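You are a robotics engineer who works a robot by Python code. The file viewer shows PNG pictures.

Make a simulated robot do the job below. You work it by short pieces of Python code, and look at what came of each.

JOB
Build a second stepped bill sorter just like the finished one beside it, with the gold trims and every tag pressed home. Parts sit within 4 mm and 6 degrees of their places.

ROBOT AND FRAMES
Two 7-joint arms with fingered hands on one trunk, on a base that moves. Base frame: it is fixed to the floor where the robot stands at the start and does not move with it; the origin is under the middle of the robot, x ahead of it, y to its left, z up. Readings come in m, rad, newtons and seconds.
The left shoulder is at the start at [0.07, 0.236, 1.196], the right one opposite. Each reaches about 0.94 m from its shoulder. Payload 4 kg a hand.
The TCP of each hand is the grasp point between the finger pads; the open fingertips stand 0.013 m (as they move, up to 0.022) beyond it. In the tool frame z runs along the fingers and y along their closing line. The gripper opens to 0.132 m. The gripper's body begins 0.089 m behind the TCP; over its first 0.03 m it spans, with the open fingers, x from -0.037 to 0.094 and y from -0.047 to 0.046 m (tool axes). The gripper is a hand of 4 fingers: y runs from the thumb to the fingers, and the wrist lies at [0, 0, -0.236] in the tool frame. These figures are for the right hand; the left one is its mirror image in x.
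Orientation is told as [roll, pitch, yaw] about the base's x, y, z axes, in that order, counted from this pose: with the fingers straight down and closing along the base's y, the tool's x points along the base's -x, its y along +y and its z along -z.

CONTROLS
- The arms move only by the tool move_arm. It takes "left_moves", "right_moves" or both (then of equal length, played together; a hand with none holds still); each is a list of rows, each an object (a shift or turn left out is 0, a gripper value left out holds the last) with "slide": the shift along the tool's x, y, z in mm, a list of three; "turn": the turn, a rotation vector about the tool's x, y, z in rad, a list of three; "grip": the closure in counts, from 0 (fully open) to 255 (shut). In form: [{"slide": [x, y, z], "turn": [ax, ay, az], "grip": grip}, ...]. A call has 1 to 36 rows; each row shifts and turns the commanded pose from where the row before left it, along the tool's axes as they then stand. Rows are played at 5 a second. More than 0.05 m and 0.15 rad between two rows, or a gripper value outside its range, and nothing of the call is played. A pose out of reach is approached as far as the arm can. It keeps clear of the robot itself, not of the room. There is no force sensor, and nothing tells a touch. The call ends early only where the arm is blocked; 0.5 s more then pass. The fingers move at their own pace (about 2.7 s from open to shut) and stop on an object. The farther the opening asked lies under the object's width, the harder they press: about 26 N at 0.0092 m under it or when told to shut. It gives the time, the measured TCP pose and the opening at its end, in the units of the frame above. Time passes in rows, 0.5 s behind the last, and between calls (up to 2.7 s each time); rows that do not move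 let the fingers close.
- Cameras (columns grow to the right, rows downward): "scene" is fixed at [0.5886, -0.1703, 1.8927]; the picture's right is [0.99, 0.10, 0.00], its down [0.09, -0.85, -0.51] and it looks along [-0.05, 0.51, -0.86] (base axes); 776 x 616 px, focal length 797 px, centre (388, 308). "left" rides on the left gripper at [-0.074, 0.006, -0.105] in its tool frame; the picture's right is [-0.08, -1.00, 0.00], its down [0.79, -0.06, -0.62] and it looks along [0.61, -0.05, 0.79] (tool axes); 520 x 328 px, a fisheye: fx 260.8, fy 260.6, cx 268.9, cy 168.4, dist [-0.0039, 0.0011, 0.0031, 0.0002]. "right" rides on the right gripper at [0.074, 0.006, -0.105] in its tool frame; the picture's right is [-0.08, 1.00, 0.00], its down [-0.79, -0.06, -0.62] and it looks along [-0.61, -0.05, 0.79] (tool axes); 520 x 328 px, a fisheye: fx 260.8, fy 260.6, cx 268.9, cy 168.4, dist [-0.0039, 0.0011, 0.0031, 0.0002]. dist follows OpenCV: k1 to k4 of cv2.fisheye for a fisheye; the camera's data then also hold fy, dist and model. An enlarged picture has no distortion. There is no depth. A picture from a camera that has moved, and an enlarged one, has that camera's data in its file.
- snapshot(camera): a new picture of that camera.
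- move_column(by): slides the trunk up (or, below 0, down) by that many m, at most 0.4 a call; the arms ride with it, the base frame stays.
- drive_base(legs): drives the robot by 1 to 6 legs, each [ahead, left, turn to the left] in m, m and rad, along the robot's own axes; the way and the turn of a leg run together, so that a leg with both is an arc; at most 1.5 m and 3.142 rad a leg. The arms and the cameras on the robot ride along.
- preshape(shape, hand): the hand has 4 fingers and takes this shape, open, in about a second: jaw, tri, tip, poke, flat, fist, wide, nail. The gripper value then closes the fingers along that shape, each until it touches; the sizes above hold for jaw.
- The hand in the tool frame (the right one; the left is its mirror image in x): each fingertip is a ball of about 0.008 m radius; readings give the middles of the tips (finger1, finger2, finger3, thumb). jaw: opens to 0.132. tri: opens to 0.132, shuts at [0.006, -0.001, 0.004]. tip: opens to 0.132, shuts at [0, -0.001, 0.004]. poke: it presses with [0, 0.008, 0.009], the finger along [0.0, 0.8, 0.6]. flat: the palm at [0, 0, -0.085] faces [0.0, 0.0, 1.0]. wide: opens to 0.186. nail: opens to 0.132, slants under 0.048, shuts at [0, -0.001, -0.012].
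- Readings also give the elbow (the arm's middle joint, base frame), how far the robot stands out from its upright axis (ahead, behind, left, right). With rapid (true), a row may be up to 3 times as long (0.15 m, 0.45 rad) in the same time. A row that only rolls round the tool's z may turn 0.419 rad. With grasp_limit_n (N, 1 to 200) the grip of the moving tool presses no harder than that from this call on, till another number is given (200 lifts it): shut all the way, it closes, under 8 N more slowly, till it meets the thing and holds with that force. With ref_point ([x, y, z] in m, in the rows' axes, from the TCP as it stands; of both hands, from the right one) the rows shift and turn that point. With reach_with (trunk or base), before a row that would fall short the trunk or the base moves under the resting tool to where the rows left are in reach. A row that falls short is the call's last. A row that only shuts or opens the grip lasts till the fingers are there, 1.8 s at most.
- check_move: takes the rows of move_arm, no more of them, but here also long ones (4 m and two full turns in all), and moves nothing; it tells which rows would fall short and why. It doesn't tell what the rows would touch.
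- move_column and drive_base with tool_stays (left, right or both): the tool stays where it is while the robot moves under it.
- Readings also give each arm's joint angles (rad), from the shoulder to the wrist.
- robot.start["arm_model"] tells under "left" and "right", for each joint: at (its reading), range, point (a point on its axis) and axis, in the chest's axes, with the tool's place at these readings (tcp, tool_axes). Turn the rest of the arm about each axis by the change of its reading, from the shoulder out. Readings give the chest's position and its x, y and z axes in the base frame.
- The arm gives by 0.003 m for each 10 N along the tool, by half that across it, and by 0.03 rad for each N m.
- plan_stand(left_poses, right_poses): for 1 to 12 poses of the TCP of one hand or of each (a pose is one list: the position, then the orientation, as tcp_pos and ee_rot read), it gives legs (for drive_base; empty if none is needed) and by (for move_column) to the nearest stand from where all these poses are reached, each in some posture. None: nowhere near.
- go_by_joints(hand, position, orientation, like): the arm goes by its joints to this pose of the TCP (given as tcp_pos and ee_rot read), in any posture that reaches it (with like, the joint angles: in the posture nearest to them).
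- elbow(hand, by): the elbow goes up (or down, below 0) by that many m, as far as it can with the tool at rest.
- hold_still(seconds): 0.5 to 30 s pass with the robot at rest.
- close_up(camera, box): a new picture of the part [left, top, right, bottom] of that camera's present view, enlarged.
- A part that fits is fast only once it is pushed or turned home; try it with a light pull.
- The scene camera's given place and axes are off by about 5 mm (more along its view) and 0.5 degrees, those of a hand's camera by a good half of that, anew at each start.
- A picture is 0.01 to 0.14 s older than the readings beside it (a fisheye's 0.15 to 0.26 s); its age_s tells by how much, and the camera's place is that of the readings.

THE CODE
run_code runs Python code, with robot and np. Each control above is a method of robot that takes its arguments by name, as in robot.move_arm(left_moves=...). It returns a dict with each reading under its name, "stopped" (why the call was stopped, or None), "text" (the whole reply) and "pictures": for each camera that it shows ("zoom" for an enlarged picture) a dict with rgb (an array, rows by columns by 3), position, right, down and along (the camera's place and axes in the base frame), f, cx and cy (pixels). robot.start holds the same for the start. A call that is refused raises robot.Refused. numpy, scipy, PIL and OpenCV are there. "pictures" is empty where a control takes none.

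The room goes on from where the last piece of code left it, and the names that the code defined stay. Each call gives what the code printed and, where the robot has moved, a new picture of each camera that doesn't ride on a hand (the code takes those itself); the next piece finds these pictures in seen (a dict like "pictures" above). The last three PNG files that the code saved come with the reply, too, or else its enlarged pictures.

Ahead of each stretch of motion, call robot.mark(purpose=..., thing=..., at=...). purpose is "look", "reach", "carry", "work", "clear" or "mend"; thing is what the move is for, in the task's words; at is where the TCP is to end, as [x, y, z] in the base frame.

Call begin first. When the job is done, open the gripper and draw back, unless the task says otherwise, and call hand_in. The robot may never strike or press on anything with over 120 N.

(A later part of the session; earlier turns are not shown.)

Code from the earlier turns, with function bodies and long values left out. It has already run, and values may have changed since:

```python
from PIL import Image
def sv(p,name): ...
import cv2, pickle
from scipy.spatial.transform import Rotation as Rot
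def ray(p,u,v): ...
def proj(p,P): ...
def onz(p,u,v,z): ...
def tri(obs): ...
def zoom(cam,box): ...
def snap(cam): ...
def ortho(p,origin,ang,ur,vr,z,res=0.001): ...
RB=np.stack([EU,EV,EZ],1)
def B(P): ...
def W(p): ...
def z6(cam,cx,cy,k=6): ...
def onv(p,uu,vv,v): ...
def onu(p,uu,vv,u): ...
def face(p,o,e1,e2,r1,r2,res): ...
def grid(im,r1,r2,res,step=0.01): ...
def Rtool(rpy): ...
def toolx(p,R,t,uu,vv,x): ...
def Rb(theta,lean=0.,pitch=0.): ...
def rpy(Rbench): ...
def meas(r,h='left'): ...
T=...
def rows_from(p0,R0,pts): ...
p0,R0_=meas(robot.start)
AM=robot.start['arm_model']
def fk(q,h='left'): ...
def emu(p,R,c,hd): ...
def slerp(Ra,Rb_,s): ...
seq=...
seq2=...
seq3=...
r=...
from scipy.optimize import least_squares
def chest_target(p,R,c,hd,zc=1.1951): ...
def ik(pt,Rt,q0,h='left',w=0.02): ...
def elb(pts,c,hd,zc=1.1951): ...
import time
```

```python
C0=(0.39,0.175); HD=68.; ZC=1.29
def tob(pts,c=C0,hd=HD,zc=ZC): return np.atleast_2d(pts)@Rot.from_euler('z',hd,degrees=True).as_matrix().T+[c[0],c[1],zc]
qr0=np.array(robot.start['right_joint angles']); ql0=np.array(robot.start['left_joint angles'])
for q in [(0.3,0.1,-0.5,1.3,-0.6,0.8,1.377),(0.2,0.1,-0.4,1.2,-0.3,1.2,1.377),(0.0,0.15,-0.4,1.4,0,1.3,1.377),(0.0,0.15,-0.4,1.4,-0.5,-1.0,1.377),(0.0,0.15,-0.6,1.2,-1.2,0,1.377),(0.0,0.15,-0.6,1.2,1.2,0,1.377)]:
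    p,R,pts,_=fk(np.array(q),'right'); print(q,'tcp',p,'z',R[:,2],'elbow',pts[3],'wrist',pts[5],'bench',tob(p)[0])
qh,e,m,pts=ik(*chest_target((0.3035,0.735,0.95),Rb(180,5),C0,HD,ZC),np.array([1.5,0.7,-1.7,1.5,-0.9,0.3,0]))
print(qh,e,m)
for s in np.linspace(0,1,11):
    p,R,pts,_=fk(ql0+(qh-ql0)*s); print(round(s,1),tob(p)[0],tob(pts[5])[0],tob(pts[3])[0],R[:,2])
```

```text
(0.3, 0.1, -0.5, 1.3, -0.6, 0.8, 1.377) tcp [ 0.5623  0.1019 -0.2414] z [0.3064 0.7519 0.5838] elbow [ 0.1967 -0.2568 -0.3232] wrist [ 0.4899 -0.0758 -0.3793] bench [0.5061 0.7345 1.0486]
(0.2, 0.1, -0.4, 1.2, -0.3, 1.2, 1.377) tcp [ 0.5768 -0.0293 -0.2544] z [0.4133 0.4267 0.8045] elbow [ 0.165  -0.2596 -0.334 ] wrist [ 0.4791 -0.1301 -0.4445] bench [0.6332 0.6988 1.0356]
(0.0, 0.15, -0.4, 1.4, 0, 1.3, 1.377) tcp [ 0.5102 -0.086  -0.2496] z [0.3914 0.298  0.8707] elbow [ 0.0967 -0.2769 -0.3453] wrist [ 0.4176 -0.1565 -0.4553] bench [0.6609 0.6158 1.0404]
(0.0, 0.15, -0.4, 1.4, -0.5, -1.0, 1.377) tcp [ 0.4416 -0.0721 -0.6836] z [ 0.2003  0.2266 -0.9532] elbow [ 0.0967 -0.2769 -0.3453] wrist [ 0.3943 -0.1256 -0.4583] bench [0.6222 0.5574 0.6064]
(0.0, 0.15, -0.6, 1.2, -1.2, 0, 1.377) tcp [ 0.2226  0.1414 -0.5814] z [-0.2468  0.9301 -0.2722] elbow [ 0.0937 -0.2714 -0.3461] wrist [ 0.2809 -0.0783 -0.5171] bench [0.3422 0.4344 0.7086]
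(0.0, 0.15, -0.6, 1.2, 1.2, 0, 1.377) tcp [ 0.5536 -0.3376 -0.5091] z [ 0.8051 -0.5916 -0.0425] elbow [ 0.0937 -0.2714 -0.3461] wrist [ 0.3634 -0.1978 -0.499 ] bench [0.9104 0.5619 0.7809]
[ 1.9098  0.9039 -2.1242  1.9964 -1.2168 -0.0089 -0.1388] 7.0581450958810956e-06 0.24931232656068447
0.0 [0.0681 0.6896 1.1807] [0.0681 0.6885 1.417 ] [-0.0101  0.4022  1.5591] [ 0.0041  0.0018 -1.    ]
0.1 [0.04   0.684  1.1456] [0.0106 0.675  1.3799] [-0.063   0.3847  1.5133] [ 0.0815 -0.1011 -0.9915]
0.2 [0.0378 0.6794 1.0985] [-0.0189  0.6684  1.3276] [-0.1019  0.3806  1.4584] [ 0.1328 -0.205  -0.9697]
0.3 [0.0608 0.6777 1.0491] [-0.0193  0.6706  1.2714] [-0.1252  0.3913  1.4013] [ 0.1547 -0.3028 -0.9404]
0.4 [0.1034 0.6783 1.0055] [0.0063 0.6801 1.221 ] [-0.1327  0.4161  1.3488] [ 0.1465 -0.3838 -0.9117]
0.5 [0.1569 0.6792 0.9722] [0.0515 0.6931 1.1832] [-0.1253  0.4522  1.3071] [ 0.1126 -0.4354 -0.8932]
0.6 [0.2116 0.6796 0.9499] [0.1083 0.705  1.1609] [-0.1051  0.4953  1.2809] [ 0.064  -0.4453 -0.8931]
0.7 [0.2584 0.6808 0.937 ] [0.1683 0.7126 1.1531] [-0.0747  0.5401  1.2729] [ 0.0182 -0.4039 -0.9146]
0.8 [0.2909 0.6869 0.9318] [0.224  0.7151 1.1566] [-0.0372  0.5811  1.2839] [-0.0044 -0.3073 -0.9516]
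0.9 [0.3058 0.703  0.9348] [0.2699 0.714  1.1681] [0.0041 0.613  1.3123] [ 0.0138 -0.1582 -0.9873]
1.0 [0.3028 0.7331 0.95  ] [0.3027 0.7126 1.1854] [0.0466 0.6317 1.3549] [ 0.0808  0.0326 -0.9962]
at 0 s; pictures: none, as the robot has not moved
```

```python
qp=np.array([-0.2,0.12,-0.5,1.45,-0.5,-0.9,1.377])
for s in np.linspace(0,1,9):
    p,R,pts,_=fk(qr0+(qp-qr0)*s,'right'); print(round(s,2),'tcp',p,tob(p,(0,0),35.5,1.29)[0],'elbow',pts[3],R[:,2])
p,R,pts,_=fk(qp,'right'); print('at stand',tob(p),tob(pts))
# drive as an arc: body-frame twist vs chord
def arc(a,l,t,n=10):
    out=[]
    for s in np.linspace(0,1,n+1):
        th=t*s
        S,Cc=(np.sin(th)/t,(1-np.cos(th))/t)
        out.append((a*S-l*Cc,a*Cc+l*S))
    return np.array(out)
t=np.radians(HD-35.5); d=W([C0[0],C0[1],0])[:2]
M=np.array([[np.sin(t)/t,-(1-np.cos(t))/t],[(1-np.cos(t))/t,np.sin(t)/t]]); al=np.linalg.solve(M,d); print(d,al,t)
for xy in arc(*al,t): b=B([xy[0],xy[1],0]); print(b, np.hypot(b[0]-0.06,b[1]-0.37))
print('if chord',B([al[0],al[1],0]))
```

```text
0.0 tcp [ 0.4759  0.0532 -0.057 ] [0.3566 0.3196 1.233 ] elbow [ 0.3237 -0.2018  0.2331] [ 0.0041  0.0027 -1.    ]
0.12 tcp [ 0.4703  0.1252 -0.1395] [0.3102 0.375  1.1505] elbow [ 0.3818 -0.2068  0.1467] [-0.0991  0.2082 -0.9731]
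0.25 tcp [ 0.4549  0.1965 -0.1965] [0.2563 0.4242 1.0935] elbow [ 0.4116 -0.2126  0.0468] [-0.1864  0.4495 -0.8736]
0.38 tcp [ 0.4503  0.2524 -0.2341] [0.22   0.4669 1.0559] elbow [ 0.4103 -0.2192 -0.0577] [-0.2005  0.6716 -0.7132]
0.5 tcp [ 0.4662  0.2792 -0.2745] [0.2174 0.498  1.0155] elbow [ 0.3779 -0.2266 -0.1574] [-0.1067  0.8227 -0.5584]
0.62 tcp [ 0.491   0.2678 -0.3435] [0.2442 0.5032 0.9465] elbow [ 0.317  -0.2349 -0.2431] [ 0.0648  0.8662 -0.4955]
0.75 tcp [ 0.4936  0.2154 -0.4532] [0.2767 0.462  0.8368] elbow [ 0.2326 -0.2438 -0.3068] [ 0.2189  0.7908 -0.5716]
0.88 tcp [ 0.4373  0.1264 -0.5896] [0.2826 0.3568 0.7004] elbow [ 0.1325 -0.2535 -0.3422] [ 0.2421  0.6129 -0.7522]
1.0 tcp [ 0.3007  0.0118 -0.7135] [0.2379 0.1842 0.5765] elbow [ 0.026  -0.2637 -0.3454] [ 0.0693  0.3733 -0.9251]
at stand [[0.4917 0.4582 0.5765]] [[0.5676 0.1754 1.2901]
 [0.6356 0.148  1.2899]
 [0.6393 0.1246 1.1885]
 [0.6442 0.1003 0.9446]
 [0.6127 0.3507 0.819 ]
 [0.5673 0.41   0.7951]
 [0.5497 0.4212 0.7442]]
[ 0.4191 -0.084 ] [ 0.384  -0.2006] 0.5672320068981571
[0. 0. 0.] 0.37483329627982626
[0.0427 0.0072 0.    ] 0.3632305333490139
[0.085  0.0168 0.    ] 0.3541091892745
[0.1266 0.0287 0.    ] 0.34769489447426083
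[0.1675 0.0431 0.    ] 0.3441600870863281
[0.2075 0.0597 0.    ] 0.3436050963034565
[0.2465 0.0785 0.    ] 0.34604603370103165
[0.2844 0.0995 0.    ] 0.3514127720196782
[0.321  0.1227 0.    ] 0.35955758744980915
[0.3562 0.1479 0.    ] 0.3702720590649815
[0.39  0.175 0.   ] 0.3833079701754191
if chord [0.4291 0.0597 0.    ]
at 0 s; pictures: none, as the robot has not moved
```

```python
LOG=[]
def show(r,h='left'):
    p,R=meas(r,h); LOG.append(r)
    print('t',r['time'],'stopped',r['stopped'],h,'tcp(b)',p,'gap',r[h+'_finger_gap'],'q',r[h+'_joint angles'],'elbow',B(np.array(r[h+'_elbow'])))
    return p,R
# keep some start pictures of the left camera for calibration
CAL0=[zoom('left',b) for b in ([200,0,300,60],[110,0,200,60],[260,0,330,40])]
robot.mark(purpose='reach',thing='purple divider',at=[float(x) for x in W([0.3035,0.735,0.98])])
r=robot.move_column(by=0.095); show(r)
ch=np.array(r['chest position'])
p,R,_,_=fk(qp,'right')
r=robot.go_by_joints(hand='right',position=[float(x) for x in p+ch],orientation=[float(x) for x in Rot.from_matrix(R@np.diag([-1.,1,-1])).as_euler('xyz')],like=[float(x) for x in qp]); show(r,'right'); print(r['stands out'])
if r['stopped'] is None:
    r=robot.drive_base(legs=[[0.384,-0.2006,0.567]]); print(r['text']); show(r)
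    x,y,hd=r['robot x, y, heading']; print(B([x,y,0]),np.degrees(hd)+35.5)
```

```text
t 1.7 stopped None left tcp(b) [0.0058 0.6152 1.1759] gap 0.1315 q [0.133, 2.466, -0.255, 2.047, -1.03, 0.742, -2.634] elbow [-0.2127  0.411   1.5563]
t 8.2 stopped None right tcp(b) [0.239  0.1888 0.5784] gap 0.1321 q [-0.204, 0.117, -0.496, 1.457, -0.496, -0.902, 1.365] elbow [ 0.1726 -0.1948  0.9459]
[0.463, 0.288, 0.579, 0.332]
time: 11.5
left_tcp_pos: [0.4616, 0.5342, 1.1759]
left_ee_rot: [-0.003, 0.001, 0.58]
left_finger_gap: 0.1315
left_shape: jaw
left_fingertips: [[-0.0229, 0.0741, 0.0055], [-0.0007, 0.0743, 0.0057], [0.0233, 0.0742, 0.0052], [0.0004, -0.0758, 0.0035]]
left_joint angles: [0.127, 2.466, -0.253, 2.042, -1.03, 0.742, -2.635]
left_elbow: [0.2332, 0.3408, 1.5576]
right_tcp_pos: [0.6757, 0.0988, 0.5792]
right_ee_rot: [-0.092, 0.379, -1.425]
right_finger_gap: 0.1321
right_shape: jaw
right_fingertips: [[0.0231, 0.0741, 0.0054], [0.0, 0.0733, 0.0048], [-0.0234, 0.0745, 0.0052], [0.0003, -0.0749, 0.0039]]
right_joint angles: [-0.204, 0.117, -0.496, 1.457, -0.497, -0.902, 1.365]
right_elbow: [0.5931, -0.2839, 0.9479]
trunk travel left (down, up): [-0.77, 0.17]
robot x, y, heading: [0.4329, -0.0764, 0.582]
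stands out: [0.462, 0.288, 0.579, 0.333]
chest position: [0.4298, -0.0764, 1.2901]
chest axes: [[0.8373, 0.5467, -0.0015], [-0.5467, 0.8373, -0.0013], [0.0005, 0.0019, 1.0]]
t 11.5 stopped None left tcp(b) [0.0656 0.703  1.1759] gap 0.1315 q [0.127, 2.466, -0.253, 2.042, -1.03, 0.742, -2.635] elbow [-0.0081  0.4129  1.5576]
[0.3968 0.1892 0.    ] 68.8461436766139
at 12 s; pictures: scene, 071_zoom.png, 072_zoom.png, 073_zoom.png
```

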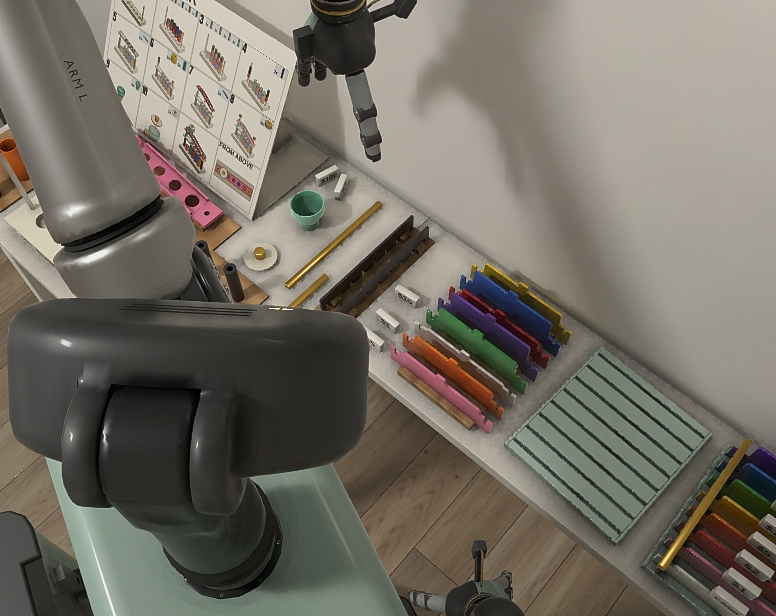

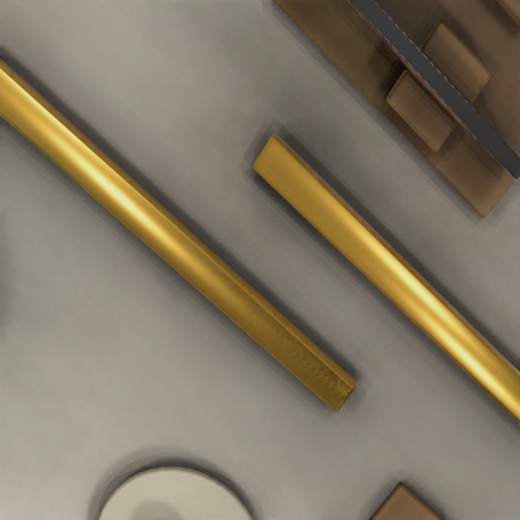

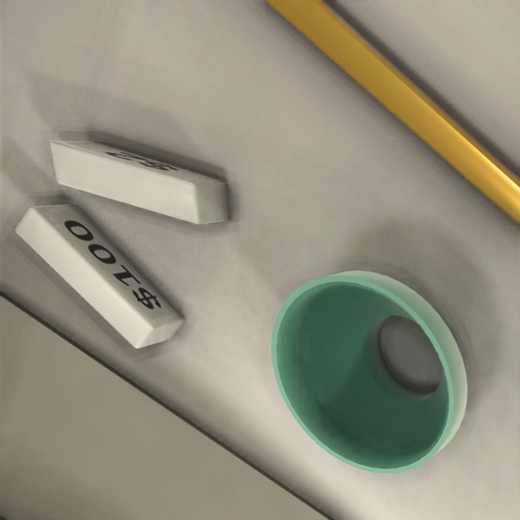

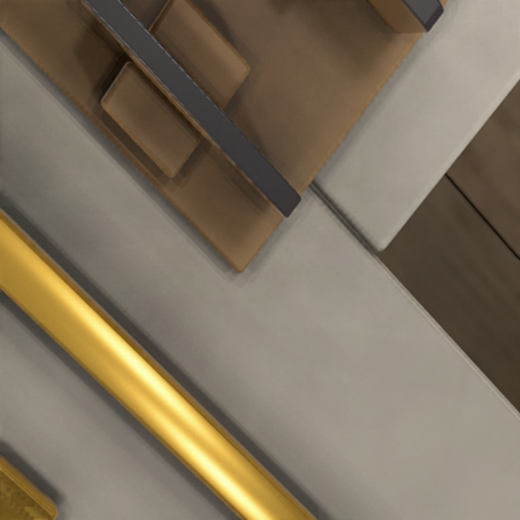

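```python
def big(p,name,k=2): Image.fromarray(p['rgb']).resize((p['rgb'].shape[1]*k,p['rgb'].shape[0]*k),Image.LANCZOS).save(name)
L1=snap('left'); big(L1,'a.png'); r1_=r
def look(cam,Pb,k,ref=None):
    ref=ref or snap(cam); q=proj(ref,W(Pb))
    if cam=='scene': return z6(cam,q[0],q[1],k)
    h=260/k
    return zoom(cam,[q[0]-h,q[1]-h,q[0]+h,q[1]+h])
print(proj(L1,W([-0.6,0.8,0.81])))
try:
    sv(look('left',[-0.55,0.8,0.81],3,L1),'b.png')
except Exception as e: print(e)
sv(zoom('scene',[240,0,440,170]),'c.png')
```

```text
[ 25.1515 111.5021]
-54 is not a number from 0 to 520
at 12 s; pictures: a.png, c.png
```

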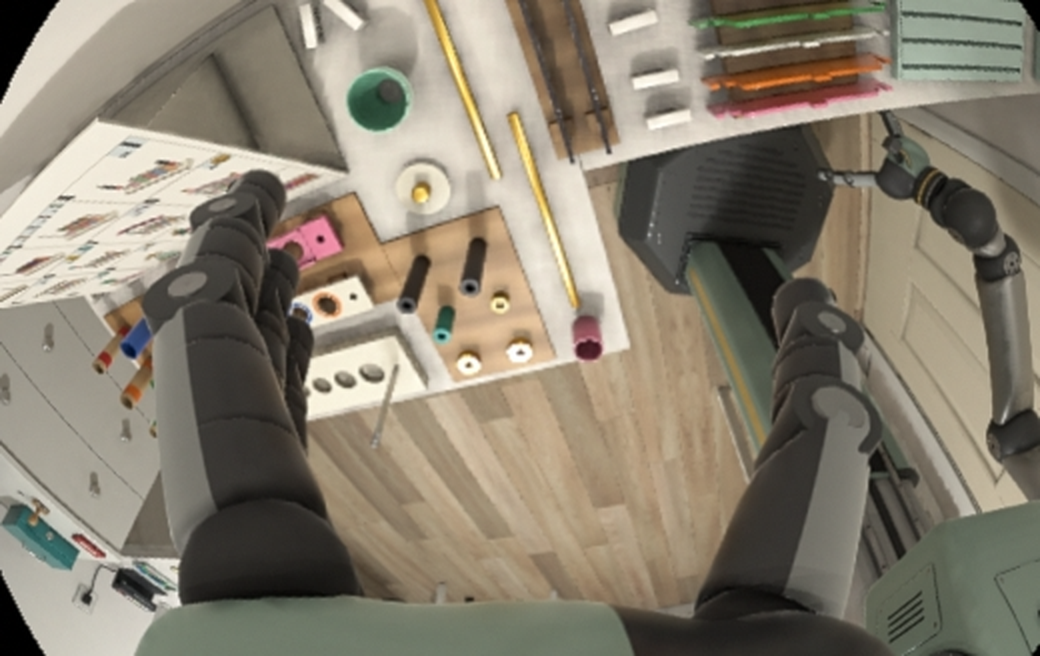

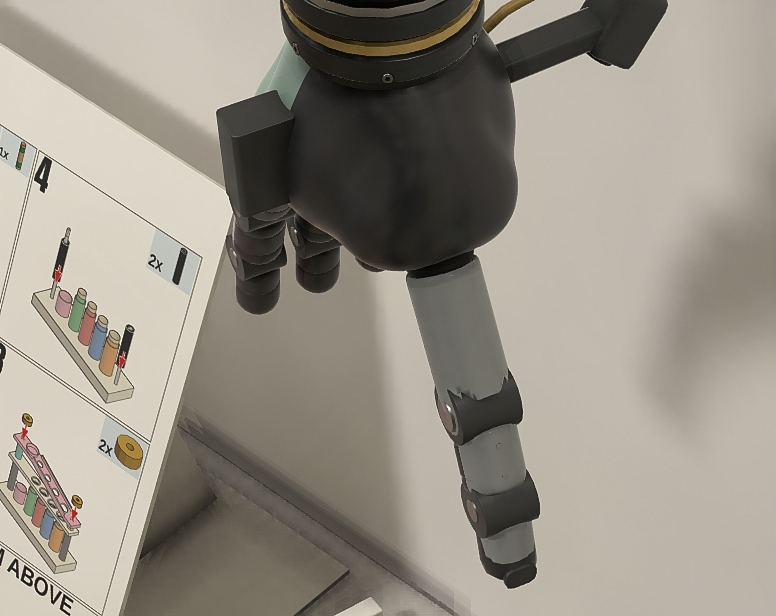

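```python
ch=np.array(r1_['chest position']); C0=tuple(B(ch)[:2]); HD=35.5+np.degrees(np.arctan2(r1_['chest axes'][0][1],r1_['chest axes'][0][0])); ZC=ch[2]; print(C0,HD,ZC)
tp=np.array([0.3035,0.735,0.99]); tR=Rb(180,5)
qh,e,m,pts=ik(*chest_target(tp,tR,C0,HD,ZC),np.array([1.5,0.7,-1.7,1.5,-0.9,0.3,0])); print(qh,e,m)
ql=np.array(r1_['left_joint angles']); Q=Rot.from_euler('z',HD,degrees=True).as_matrix()
ok=True
for s in np.linspace(0,1,11):
    p,R,pts,_=fk(ql+(qh-ql)*s); P=tob(p,C0,HD,ZC)[0]; Rw=Q@R
    ex=np.array([P+Rw@np.array(a) for a in [(.03,.082,.013),(-.03,.082,.013),(0,-.085,.013),(-.094,0,-.105)]])
    print(round(s,1),P,'min z %.3f max v %.3f min u %.3f'%(ex[:,2].min(),ex[:,1].max(),ex[:,0].min()))
    ok&=ex[:,2].min()>0.92 and ex[:,1].max()<0.85
if ok:
    r=robot.go_by_joints(hand='left',position=[float(x) for x in W(tp)],orientation=[float(x) for x in rpy(tR)],like=[float(x) for x in qh]); p,R=show(r)
    print(Rot.from_matrix(R@tR.T).as_rotvec())
    L2=snap('left'); big(L2,'a.png')
```

```text
(np.float64(0.3942725556058618), np.float64(0.18738770476213915)) 68.64180689285381 1.2901
[ 2.0506  0.8987 -2.1682  2.0673 -1.2396  0.0741 -0.0911] 8.841306408769108e-06 0.2264358400248263
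0.0 [0.0657 0.6996 1.1804] min z 1.167 max v 0.787 min u -0.022
0.1 [0.0395 0.6902 1.1464] min z 1.122 max v 0.781 min u -0.040
0.2 [0.0415 0.6834 1.101 ] min z 1.066 max v 0.768 min u -0.039
0.3 [0.0698 0.681  1.0548] min z 1.011 max v 0.757 min u -0.018
0.4 [0.1173 0.6815 1.0162] min z 0.970 max v 0.749 min u 0.010
0.5 [0.1744 0.6821 0.9891] min z 0.947 max v 0.752 min u 0.057
0.6 [0.2302 0.6817 0.9731] min z 0.939 max v 0.756 min u 0.109
0.7 [0.2757 0.6819 0.9657] min z 0.940 max v 0.759 min u 0.154
0.8 [0.3044 0.6872 0.9648] min z 0.947 max v 0.767 min u 0.187
0.9 [0.3134 0.7031 0.9712] min z 0.956 max v 0.786 min u 0.205
1.0 [0.3028 0.7331 0.99  ] min z 0.970 max v 0.819 min u 0.209
t 16.9 stopped None left tcp(b) [0.3039 0.7349 0.9902] gap 0.1315 q [2.044, 0.906, -2.147, 2.073, -1.255, 0.07, -0.089] elbow [0.0413 0.6294 1.3847]
[-0.0003 -0.001  -0.001 ]
at 17 s; pictures: scene, a.png
```

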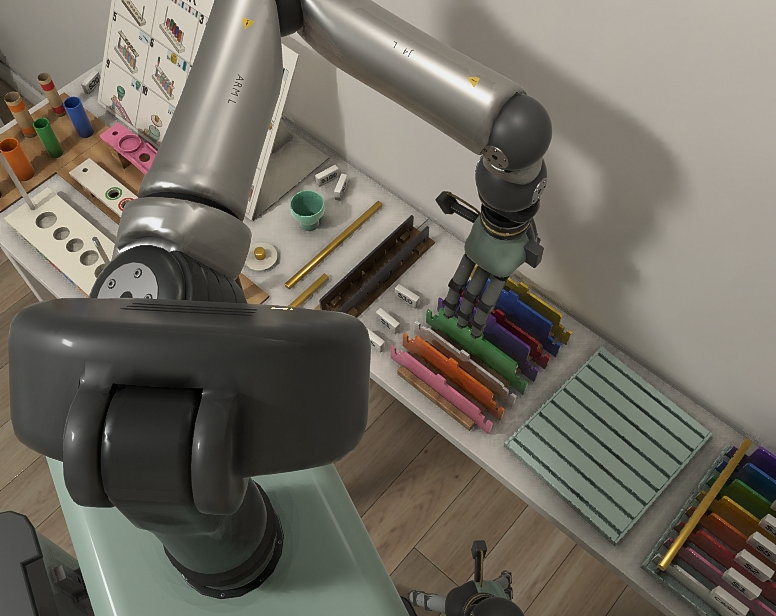

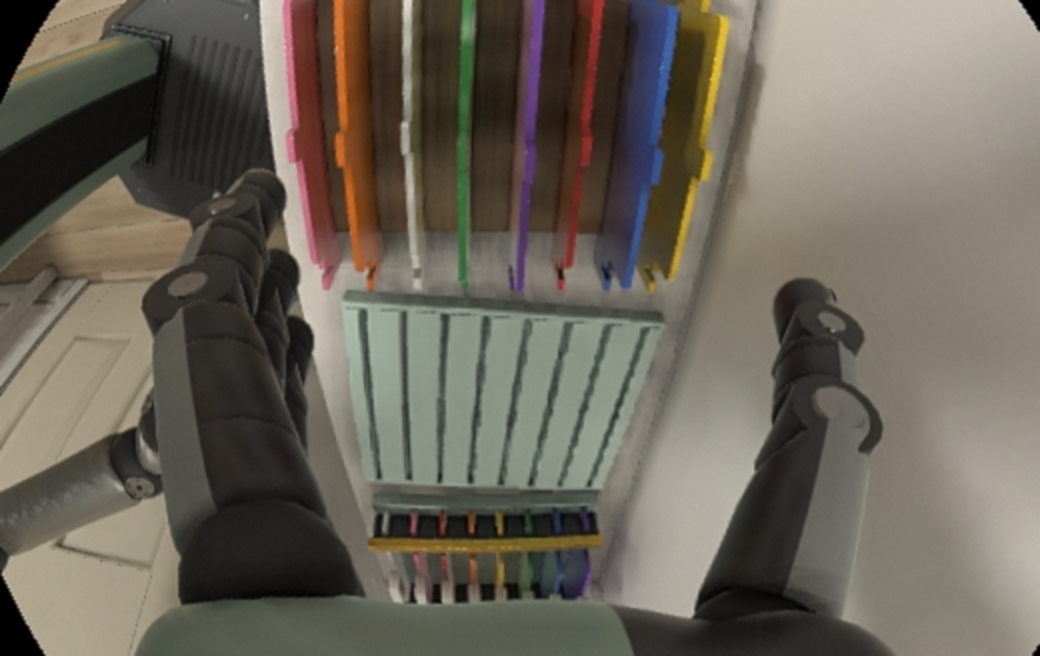

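```python
CORR={'scene':np.zeros(6),'left':np.zeros(6)}
def mk(p,cam,ref=None):
    ref=ref or p
    ax=lambda q: RB.T@np.stack([q['right'],q['down'],q['along']],1)
    return dict(rgb=np.asarray(p['rgb']),C=B(np.array(p['position'])),R=ax(p),Rs=ax(ref),f=p['f'],fy=p.get('fy',p['f']),cx=p['cx'],cy=p['cy'],fish=p.get('model')=='fisheye',dist=p.get('dist'),cam=cam,d=np.zeros(6))
def pose(P,corr=None,d=None):
    c=(CORR[P['cam']] if corr is None else corr)+(P['d'] if d is None else d); Rs=P['Rs']
    return P['C']+Rs@c[:3], Rs@Rot.from_rotvec(c[3:]).as_matrix()@Rs.T@P['R']
def pj(P,X,corr=None,d=None):
    C,R=pose(P,corr,d); x=(np.asarray(X,float)-C)@R
    if P['fish']:
        r=np.hypot(x[...,0],x[...,1]); t=np.arctan2(r,x[...,2]); k=P['dist']
        s=t*(1+k[0]*t**2+k[1]*t**4+k[2]*t**6+k[3]*t**8)/np.maximum(r,1e-9)
    else: s=1/np.maximum(x[...,2],1e-4)
    return np.stack([P['cx']+P['f']*x[...,0]*s,P['cy']+P['fy']*x[...,1]*s],-1)
def ry(P,a,b):
    C,R=pose(P); x=(a-P['cx'])/P['f']; y=(b-P['cy'])/P['fy']
    if P['fish']:
        td=np.hypot(x,y); k=P['dist']; t=td
        for _ in range(10): t=td/(1+k[0]*t**2+k[1]*t**4+k[2]*t**6+k[3]*t**8)
        s=np.sin(t)/max(td,1e-9); d=np.array([x*s,y*s,np.cos(t)])
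    else: d=np.array([x,y,1.])
    d=R@d; return C,d/np.linalg.norm(d)
def hit(P,a,b,ax,val):
    C,d=ry(P,a,b); return C+d*(val-C[ax])/d[ax]
def tri2(obs):
    A=np.zeros((3,3));b=np.zeros(3);R=[]
    for P,u,v in obs:
        o,d=ry(P,u,v); M=np.eye(3)-np.outer(d,d); A+=M;b+=M@o;R.append((o,M))
    X=np.linalg.solve(A,b); return X,[round(float(np.linalg.norm(M@(X-o)))*1000,1) for o,M in R]
def shot(cam): return mk(snap(cam),cam)
def view(cam,X,k=4):
    """enlarged picture centred (as far as allowed) on bench point X"""
    s=snap(cam); S=mk(s,cam); q=pj(S,X)
    if cam=='scene':
        w,h=388/k,308/k; q=np.clip(q,[w,h],[776-w,616-h]); z=zoom(cam,[q[0]-w,q[1]-h,q[0]+w,q[1]+h])
    else:
        w=260/k; q=np.clip(q,[w+.5,3],[520-w-.5,325]); h=min(w,q[1],328-q[1]); z=zoom(cam,[q[0]-w,q[1]-h,q[0]+w,q[1]+h])
    return mk(z,cam,s)
HT=dict(white=.043,pink=.048,red=.053,orange=.058,yellow=.063,green=.068,blue=.073,purple=.078)
def prism(prof,t):
    """profile in (a,z), thickness t along b -> segments in (a,b,z)"""
    S=[]; n=len(prof)
    for i in range(n):
        a,b=prof[i],prof[(i+1)%n]
        for y in (-t/2,t/2): S.append([(a[0],y,a[1]),(b[0],y,b[1])])
        S.append([(a[0],-t/2,a[1]),(a[0],t/2,a[1])])
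    return np.array(S)
def div_model(H):
    h=[(.095,0),(.095,.037),(.0865,.037),(.0865,.023),(.0815,.023),(.0815,.037),(.072,.037),(.072,H-.003),(.069,H),(.008,H),(.008,H+.01)]
    return prism(h+[(-a,z) for a,z in h[::-1]],.004)
def box(l,w,h): return prism([(-l/2,0),(l/2,0),(l/2,h),(-l/2,h)],w)
def base_model(top=.010):
    S=[]
    for i in range(8):
        y=(i-3.5)*.028
        for s in (-1,1): S.append([(-.0958,y+s*.0025,top),(.0958,y+s*.0025,top)])
    for s in (-1,1):
        S+= [[(s*.0958,-.113,top),(s*.0958,.113,top)],[(s*.1,-.113,top),(s*.1,.113,top)],[(-.1,s*.113,top),(.1,s*.113,top)]]
    return np.array(S)
def place(S,p,R): return S@R.T+np.asarray(p)
def Rz(deg): return Rot.from_euler('z',deg,degrees=True).as_matrix()
def over(P,segs,name=None,k=1.5,col=(255,0,0),im=None):
    if im is None: im=cv2.resize(P['rgb'],None,fx=k,fy=k,interpolation=cv2.INTER_CUBIC)
    for a,b in segs:
        X=a+np.linspace(0,1,12)[:,None]*(b-a); C,R=pose(P); X=X[(X-C)@R[:,2]>0.01]
        if len(X)<2: continue
        q=(pj(P,X)+0.5)*k-0.5
        if np.abs(q).max()>2e4: continue
        cv2.polylines(im,[np.round(q*16).astype(np.int32)],False,col,1,cv2.LINE_AA,4)
    if name: Image.fromarray(im).save(name)
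    return im
RACK={c:np.array([0.3036,0.6308+0.028*i,0.80]) for i,c in enumerate(['pink','orange','white','green','purple','red','blue','yellow'])}
BASE=np.array([0.5345,0.7345,0.80,-4.3])
def rack_segs(cs=None): return np.concatenate([place(div_model(HT[c]),RACK[c],np.eye(3)) for c in (cs or RACK)])
def base_segs(): return place(base_model(),BASE[:3],Rz(BASE[3]))
V1=[view('left',X,k) for X,k in [((0.39,0.68,0.83),4),((0.39,0.79,0.83),4),((0.30,0.74,0.87),2.5),((0.53,0.73,0.81),2.5)]]
sg=np.concatenate([rack_segs(),base_segs()])
over(V1[0],sg,'a.png');over(V1[2],sg,'b.png');over(V1[3],sg,'c.png')
```

```text
at 17 s; pictures: a.png, b.png, c.png
```

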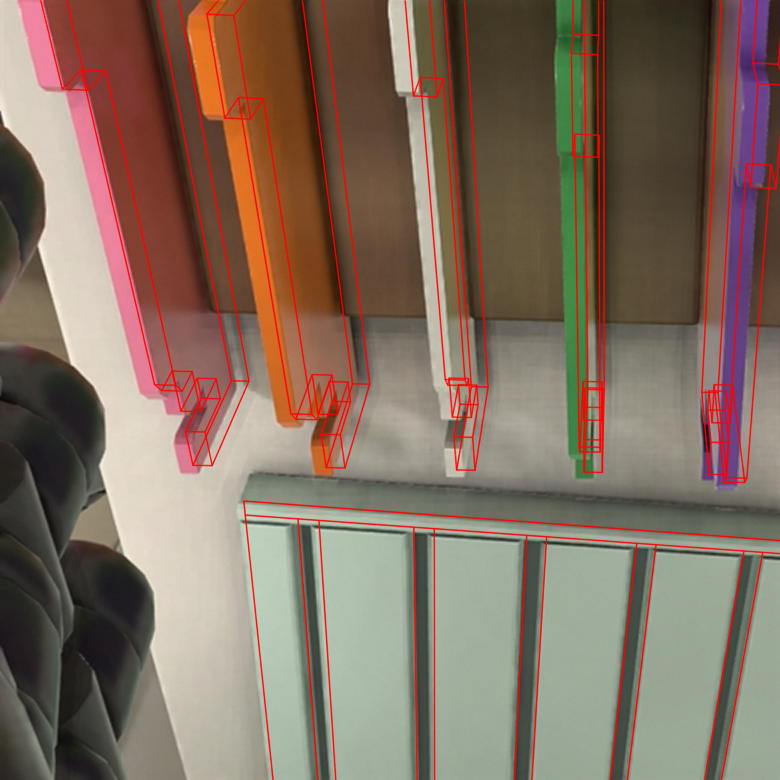

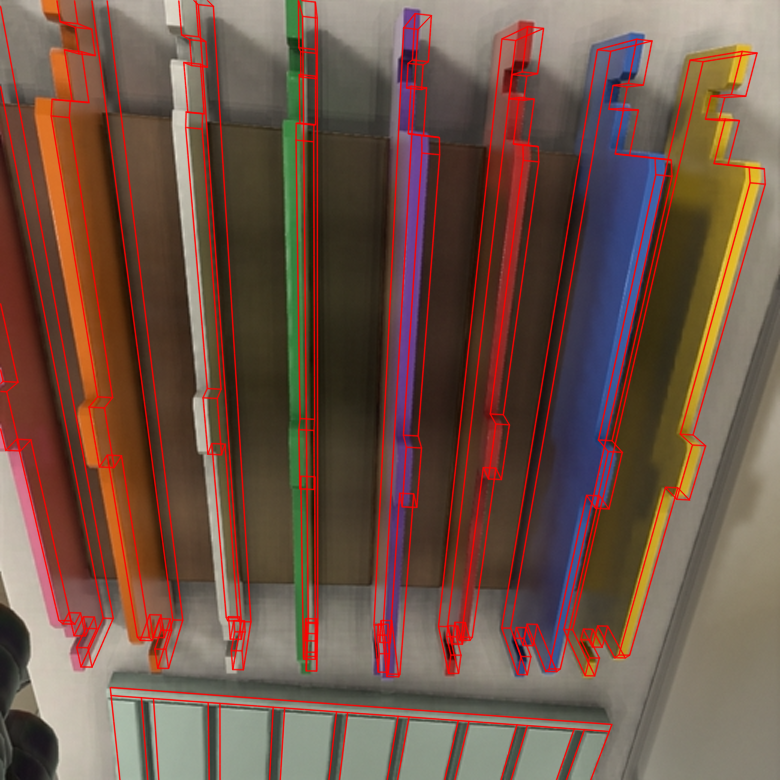

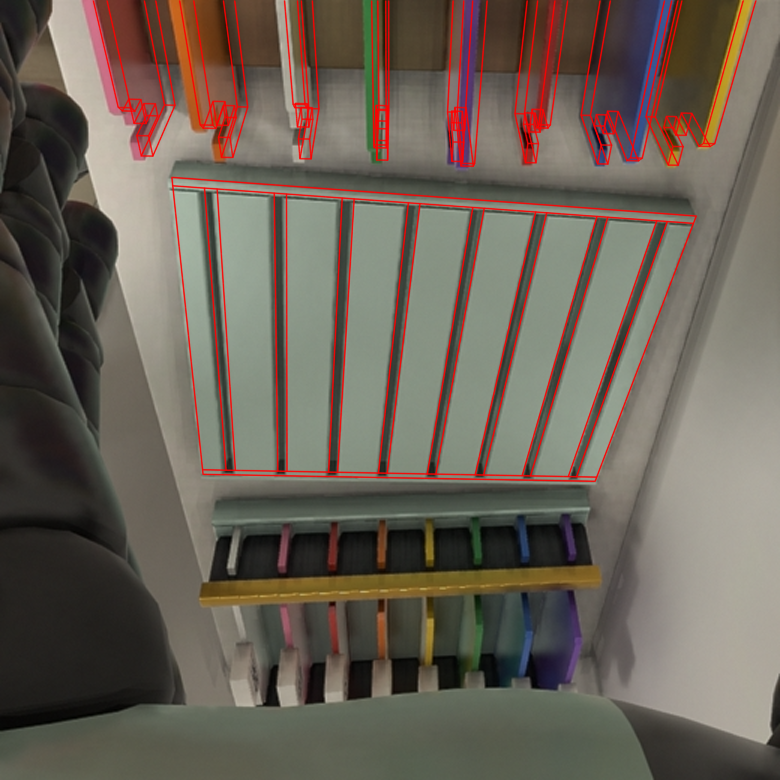

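```python
CMD={'p':tp.copy(),'R':tR.copy()}
CAMT=np.array([-0.074,0.006,-0.105])
def tool_from(P):
    """tool pose implied by the unzoomed camera data"""
    return P['C']-P['Rs']@RTC.T@CAMT, P['Rs']@RTC.T
pm,Rm=meas(r); S2=mk(L2,'left'); print(Rm.T@S2['R'], Rm.T@(S2['C']-pm))
RTC=Rm.T@S2['R']
def circ(P,X,rad,im,k,col=(0,255,0)):
    C,R=pose(P); d=X-C; d/=np.linalg.norm(d); a=np.cross(d,[0.3,0.5,0.8]); a/=np.linalg.norm(a); b=np.cross(d,a)
    t=np.linspace(0,2*np.pi,40)[:,None]; q=(pj(P,X+rad*(np.cos(t)*a+np.sin(t)*b))+.5)*k-.5
    cv2.polylines(im,[np.round(q*16).astype(np.int32)],False,col,1,cv2.LINE_AA,4); return im
tips=pm+np.array(r['left_fingertips'])@Rm.T
F1=[view('left',tips[1],4),view('left',tips[3],4),view('scene',tips[1]+[0,0.03,0.03],6)]
for P,n in zip(F1,'abc'):
    im=over(P,[],k=1.5)
    for t_ in tips: circ(P,t_,0.008,im,1.5)
    Image.fromarray(im).save(n+'.png')
HAND1=(pm,Rm,tips)
```

```text
[[-0.0777  0.7834  0.6167]
 [-0.997  -0.0613 -0.0478]
 [ 0.0005 -0.6185  0.7858]] [-0.0731  0.0055 -0.1056]
at 17 s; pictures: a.png, b.png, c.png
```

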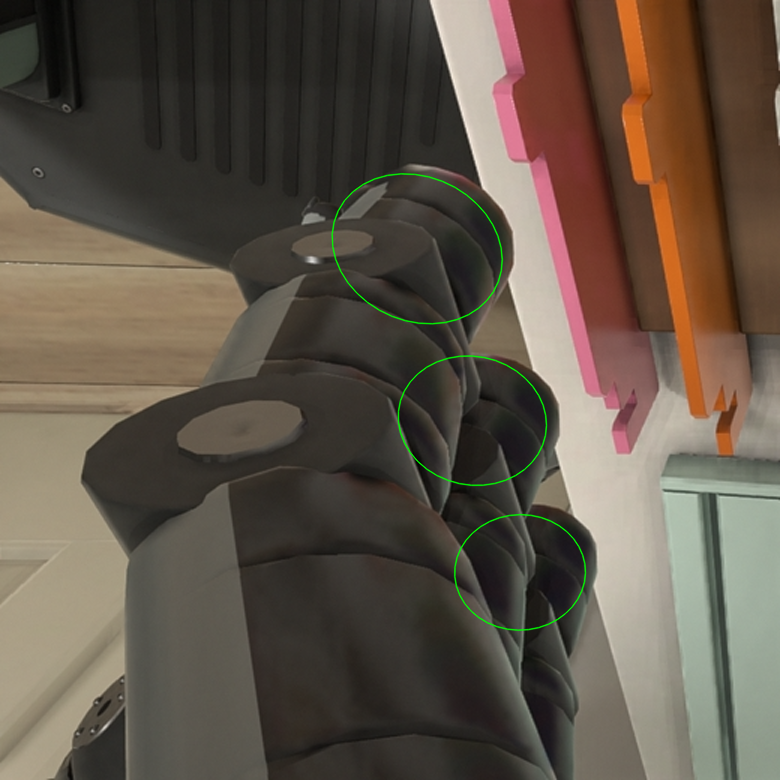

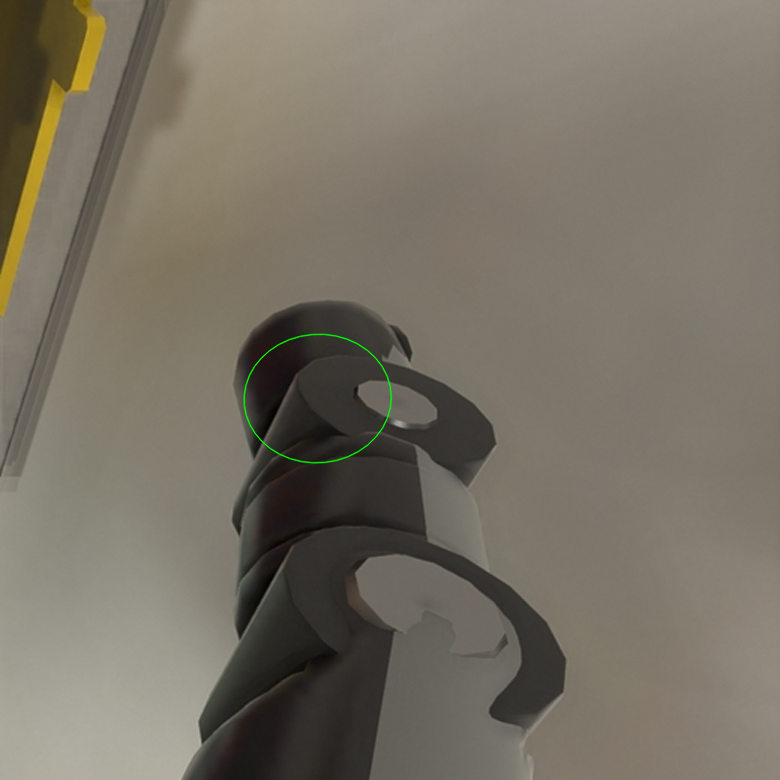

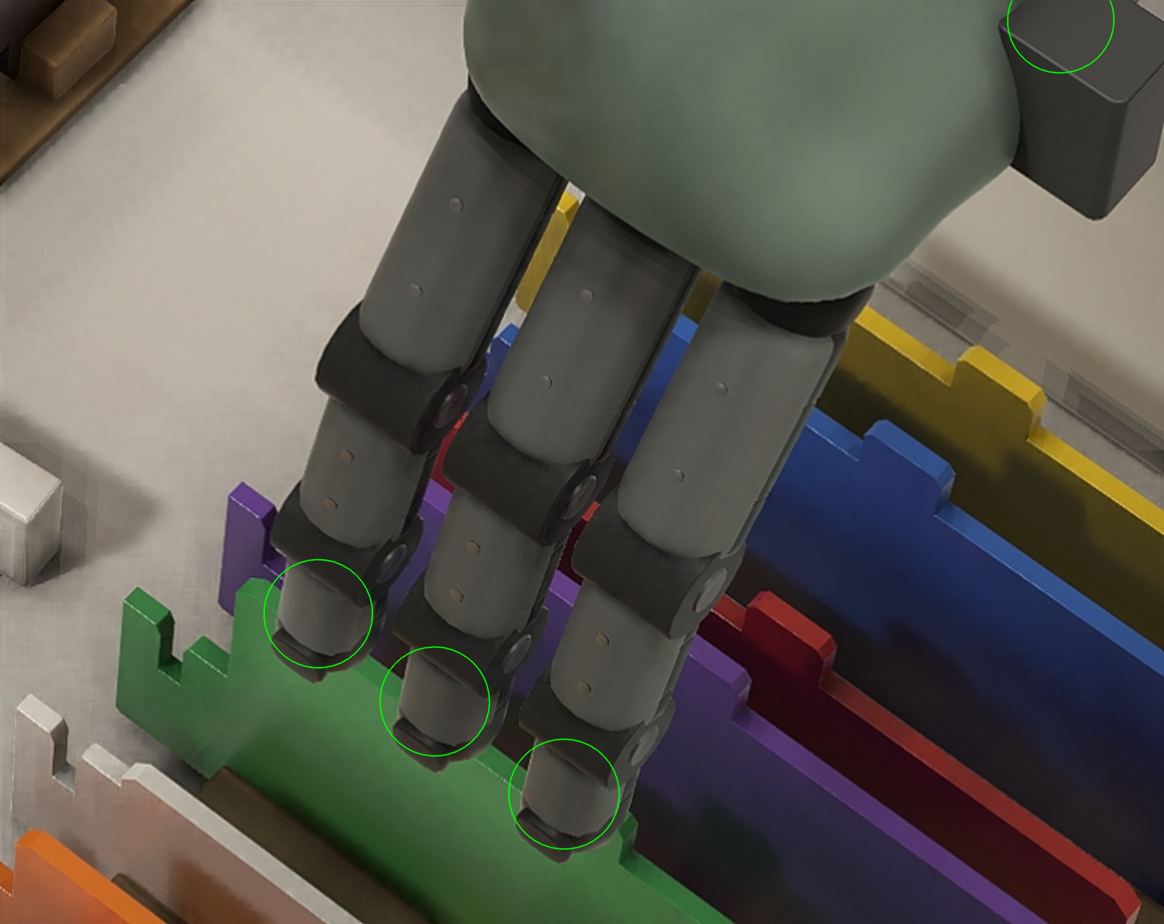

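```python
def G(gap): return float(np.clip(255*(1-gap/0.132),0,255))
def traj(wps,vmax=0.22,acc=0.4,slow0=(0,0),slow1=(0,0),start=None):
    """wps: list of (p,R,blend). Returns poses at 0.2 s steps and the fraction of the way."""
    st=start or (CMD['p'],CMD['R'])
    P=[np.array(st[0],float)]+[np.array(w[0],float) for w in wps]; Rs=[st[1]]
    for w in wps: Rs.append(Rs[-1] if w[1] is None else w[1])
    n=len(wps); L=[max(np.linalg.norm(P[i+1]-P[i]),1e-6) for i in range(n)]
    def at(i,s): return P[i]+(P[i+1]-P[i])*s, slerp(Rs[i],Rs[i+1],s)
    pts=[]; s0=0
    for i in range(n):
        b=wps[i][2] if (len(wps[i])>2 and i<n-1) else 0
        b=min(b,L[i]*(1-s0),L[i+1]*(0.5 if i+1<n-1 else 1)) if i<n-1 else 0
        s1=1-b/L[i]
        for s in np.linspace(s0,s1,40): pts.append(at(i,s))
        if i<n-1:
            s0=b/L[i+1]
            if b>0:
                (pa,Ra),(pc,Rc)=at(i,s1),at(i+1,s0)
                for s in np.linspace(0,1,20)[1:-1]:
                    pts.append(((1-s)**2*pa+2*s*(1-s)*P[i+1]+s*s*pc, slerp(slerp(Ra,Rs[i+1],s),slerp(Rs[i+1],Rc,s),s)))
    X=np.array([p for p,_ in pts]); RR=Rot.from_matrix(np.array([R for _,R in pts]))
    dl=np.linalg.norm(np.diff(X,axis=0),axis=1); ds=np.maximum(dl,(RR[:-1].inv()*RR[1:]).magnitude()/3)
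    keep=np.r_[True,ds>1e-8]; X=X[keep]; RR=RR[keep]; ds=ds[ds>1e-8]
    if len(ds)==0: return [(P[-1],Rs[-1])],np.array([1.])
    S=np.r_[0,np.cumsum(ds)]; s=np.linspace(0,S[-1],600); v=np.full(600,vmax)
    if slow0[0]: v[s<=slow0[0]]=np.minimum(v[s<=slow0[0]],slow0[1])
    if slow1[0]: v[s>=S[-1]-slow1[0]]=np.minimum(v[s>=S[-1]-slow1[0]],slow1[1])
    v[0]=v[-1]=0; h=s[1]
    for i in range(1,600): v[i]=min(v[i],np.sqrt(v[i-1]**2+2*acc*h))
    for i in range(598,-1,-1): v[i]=min(v[i],np.sqrt(v[i+1]**2+2*acc*h))
    t=np.r_[0,np.cumsum(2*h/(v[1:]+v[:-1]))]; N=max(1,int(np.ceil(t[-1]/0.2-0.15)))
    ss=np.interp(np.linspace(0,t[-1],N+1)[1:],t,s); ss[-1]=S[-1]
    from scipy.spatial.transform import Slerp
    Rq=Slerp(S,RR)(np.clip(ss,0,S[-1])).as_matrix()
    return [(np.array([np.interp(x,S,X[:,k]) for k in range(3)]),Rq[i]) for i,x in enumerate(ss)], ss/S[-1]
def play(poses,grips=None,quiet=False,**kw):
    grips=grips if grips is not None else [None]*len(poses)
    r=None
    for k in range(0,len(poses),36):
        ps=poses[k:k+36]; gs=grips[k:k+36]
        rows=rows_from(CMD['p'],CMD['R'],[(p,R,g) for (p,R),g in zip(ps,gs)])
        r=robot.move_arm(left_moves=rows,**kw); CMD['p'],CMD['R']=np.array(ps[-1][0]),ps[-1][1]
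        LOG.append(r)
        if r['stopped']: break
    p,R=meas(r); CMD['last']=r
    if not quiet or r['stopped']:
        print('t %.1f'%r['time'],'stop',r['stopped'],'tcp',p,'dev mm',np.round((p-CMD['p'])*1000,1),'rot dev deg',np.round(np.degrees(Rot.from_matrix(R@CMD['R'].T).as_rotvec()),2),'gap',r['left_finger_gap'],'q',np.round(r['left_joint angles'],2))
    if r['stopped']: raise RuntimeError(r['text'])
    return r
def go(wps,grip=None,gat=0.,vmax=0.22,acc=0.4,slow0=(0,0),slow1=(0,0),**kw):
    poses,fr=traj(wps,vmax,acc,slow0,slow1)
    return play(poses,[grip if f>=gat else None for f in fr],**kw)
def mark(purpose,thing,at): robot.mark(purpose=purpose,thing=thing,at=[float(x) for x in W(at)])
mark('reach','purple divider',[0.2625,0.741,0.869])
r=go([((0.2625,0.741,0.925),Rb(180,5))],grip=G(0.012),vmax=0.04)
print(r['left_fingertips'])
L3=snap('left'); big(L3,'a.png')
```

```text
t 19.4 stop None tcp [0.263  0.7395 0.9232] dev mm [ 0.5 -1.5 -1.8] rot dev deg [-0.02 -0.06 -0.06] gap 0.015 q [ 1.88  1.01 -2.16  2.03 -1.18 -0.08 -0.23]
[[-0.0234, 0.0142, 0.0051], [0.0, 0.0143, 0.0047], [0.0231, 0.0134, 0.0048], [-0.0001, -0.0183, 0.0037]]
at 19 s; pictures: scene, a.png
```

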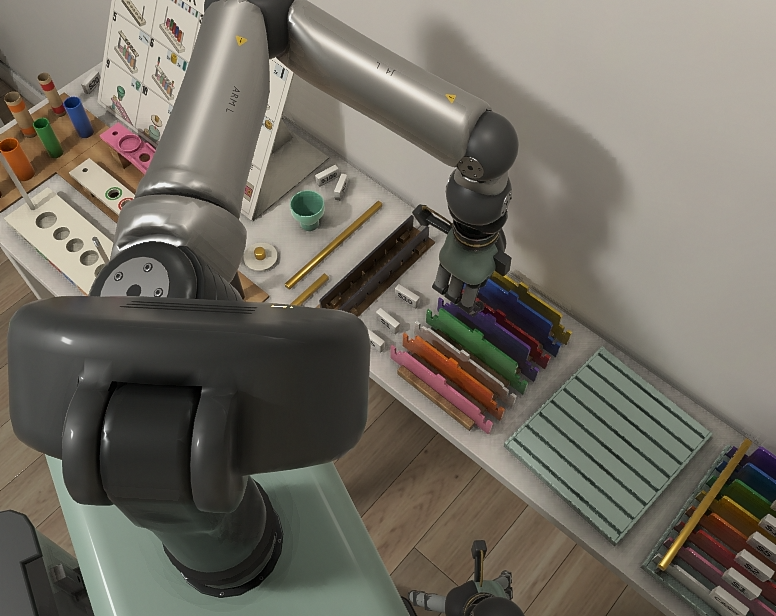

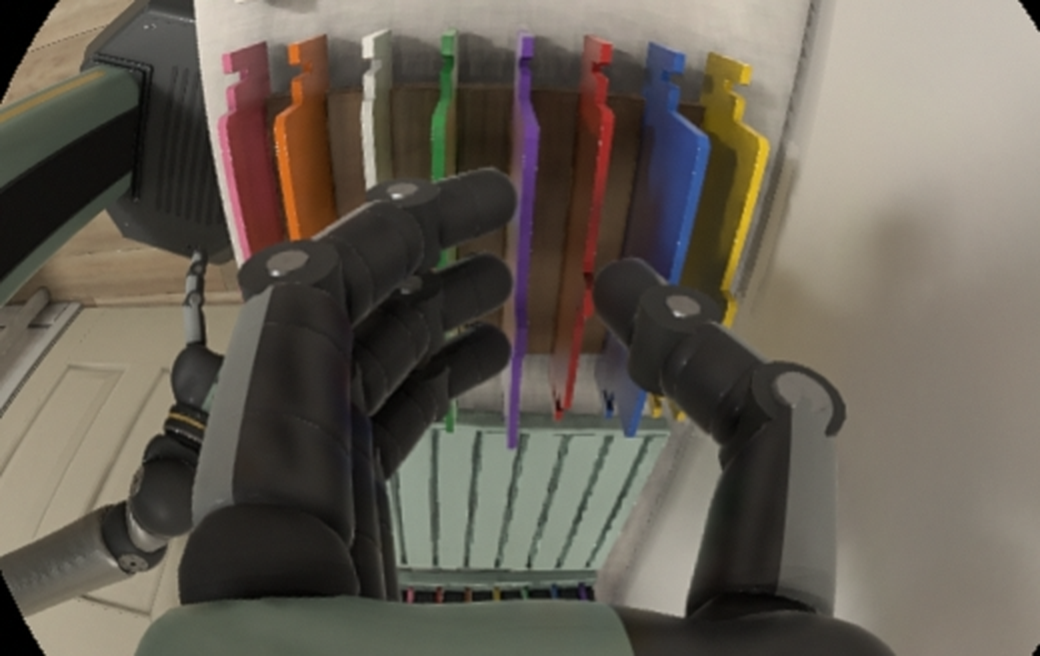

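```python
S3=mk(L3,'left'); pm3,Rm3=meas(r); pt,Rt=tool_from(S3); print('tool from cam',pt,pm3,CMD['p'])
def tx(P,a,b,x,pt,Rt):
    o,d=ry(P,a,b); o=Rt.T@(o-pt); d=Rt.T@d; return o+d*(x-o[0])/d[0]
for nm,uv,x in [('f dip',(200.5,95),-.0315),('f pip',(144,131.5),-.0325),('f pip outer',(119,141),-.032),('f tip',(245,97),-.023),('t dip',(341.5,153),-.0095),('t pip',(401.5,201),-.0105),('t pip outer',(423,205),-.0105),('t tip',(314,145),0)]:
    print(nm,tx(S3,*uv,x,pt,Rt))
tips=pt+np.array(r['left_fingertips'])@Rt.T
F2=[view('left',pt,3),view('scene',pt+[0,0.0,0.03],6)]
for P,n in zip(F2,'ab'):
    im=over(P,[],k=1.5)
    for t_,rad in zip(tips,[.008,.008,.008,.0095]): circ(P,t_,rad,im,1.5)
    Image.fromarray(im).save(n+'.png')
HAND2=(pt,Rt,tips)
V2=[view('left',X,k) for X,k in [((0.22,0.68,0.83),3),((0.22,0.79,0.83),3),((0.40,0.75,0.83),4),((0.53,0.73,0.81),4)]]
over(V2[1],sg,'c.png');
```

```text
tool from cam [0.2635 0.7414 0.9245] [0.263  0.7395 0.9232] [0.2625 0.741  0.925 ]
f dip [-0.0315  0.0318 -0.0035]
f pip [-0.0325  0.0435 -0.0368]
f pip outer [-0.032   0.0506 -0.0421]
f tip [-0.023   0.014   0.0165]
t dip [-0.0095 -0.0329 -0.0078]
t pip [-0.0105 -0.0514 -0.0397]
t pip outer [-0.0105 -0.0614 -0.0418]
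t tip [ 0.     -0.0242  0.0122]
at 19 s; pictures: a.png, b.png, c.png
```

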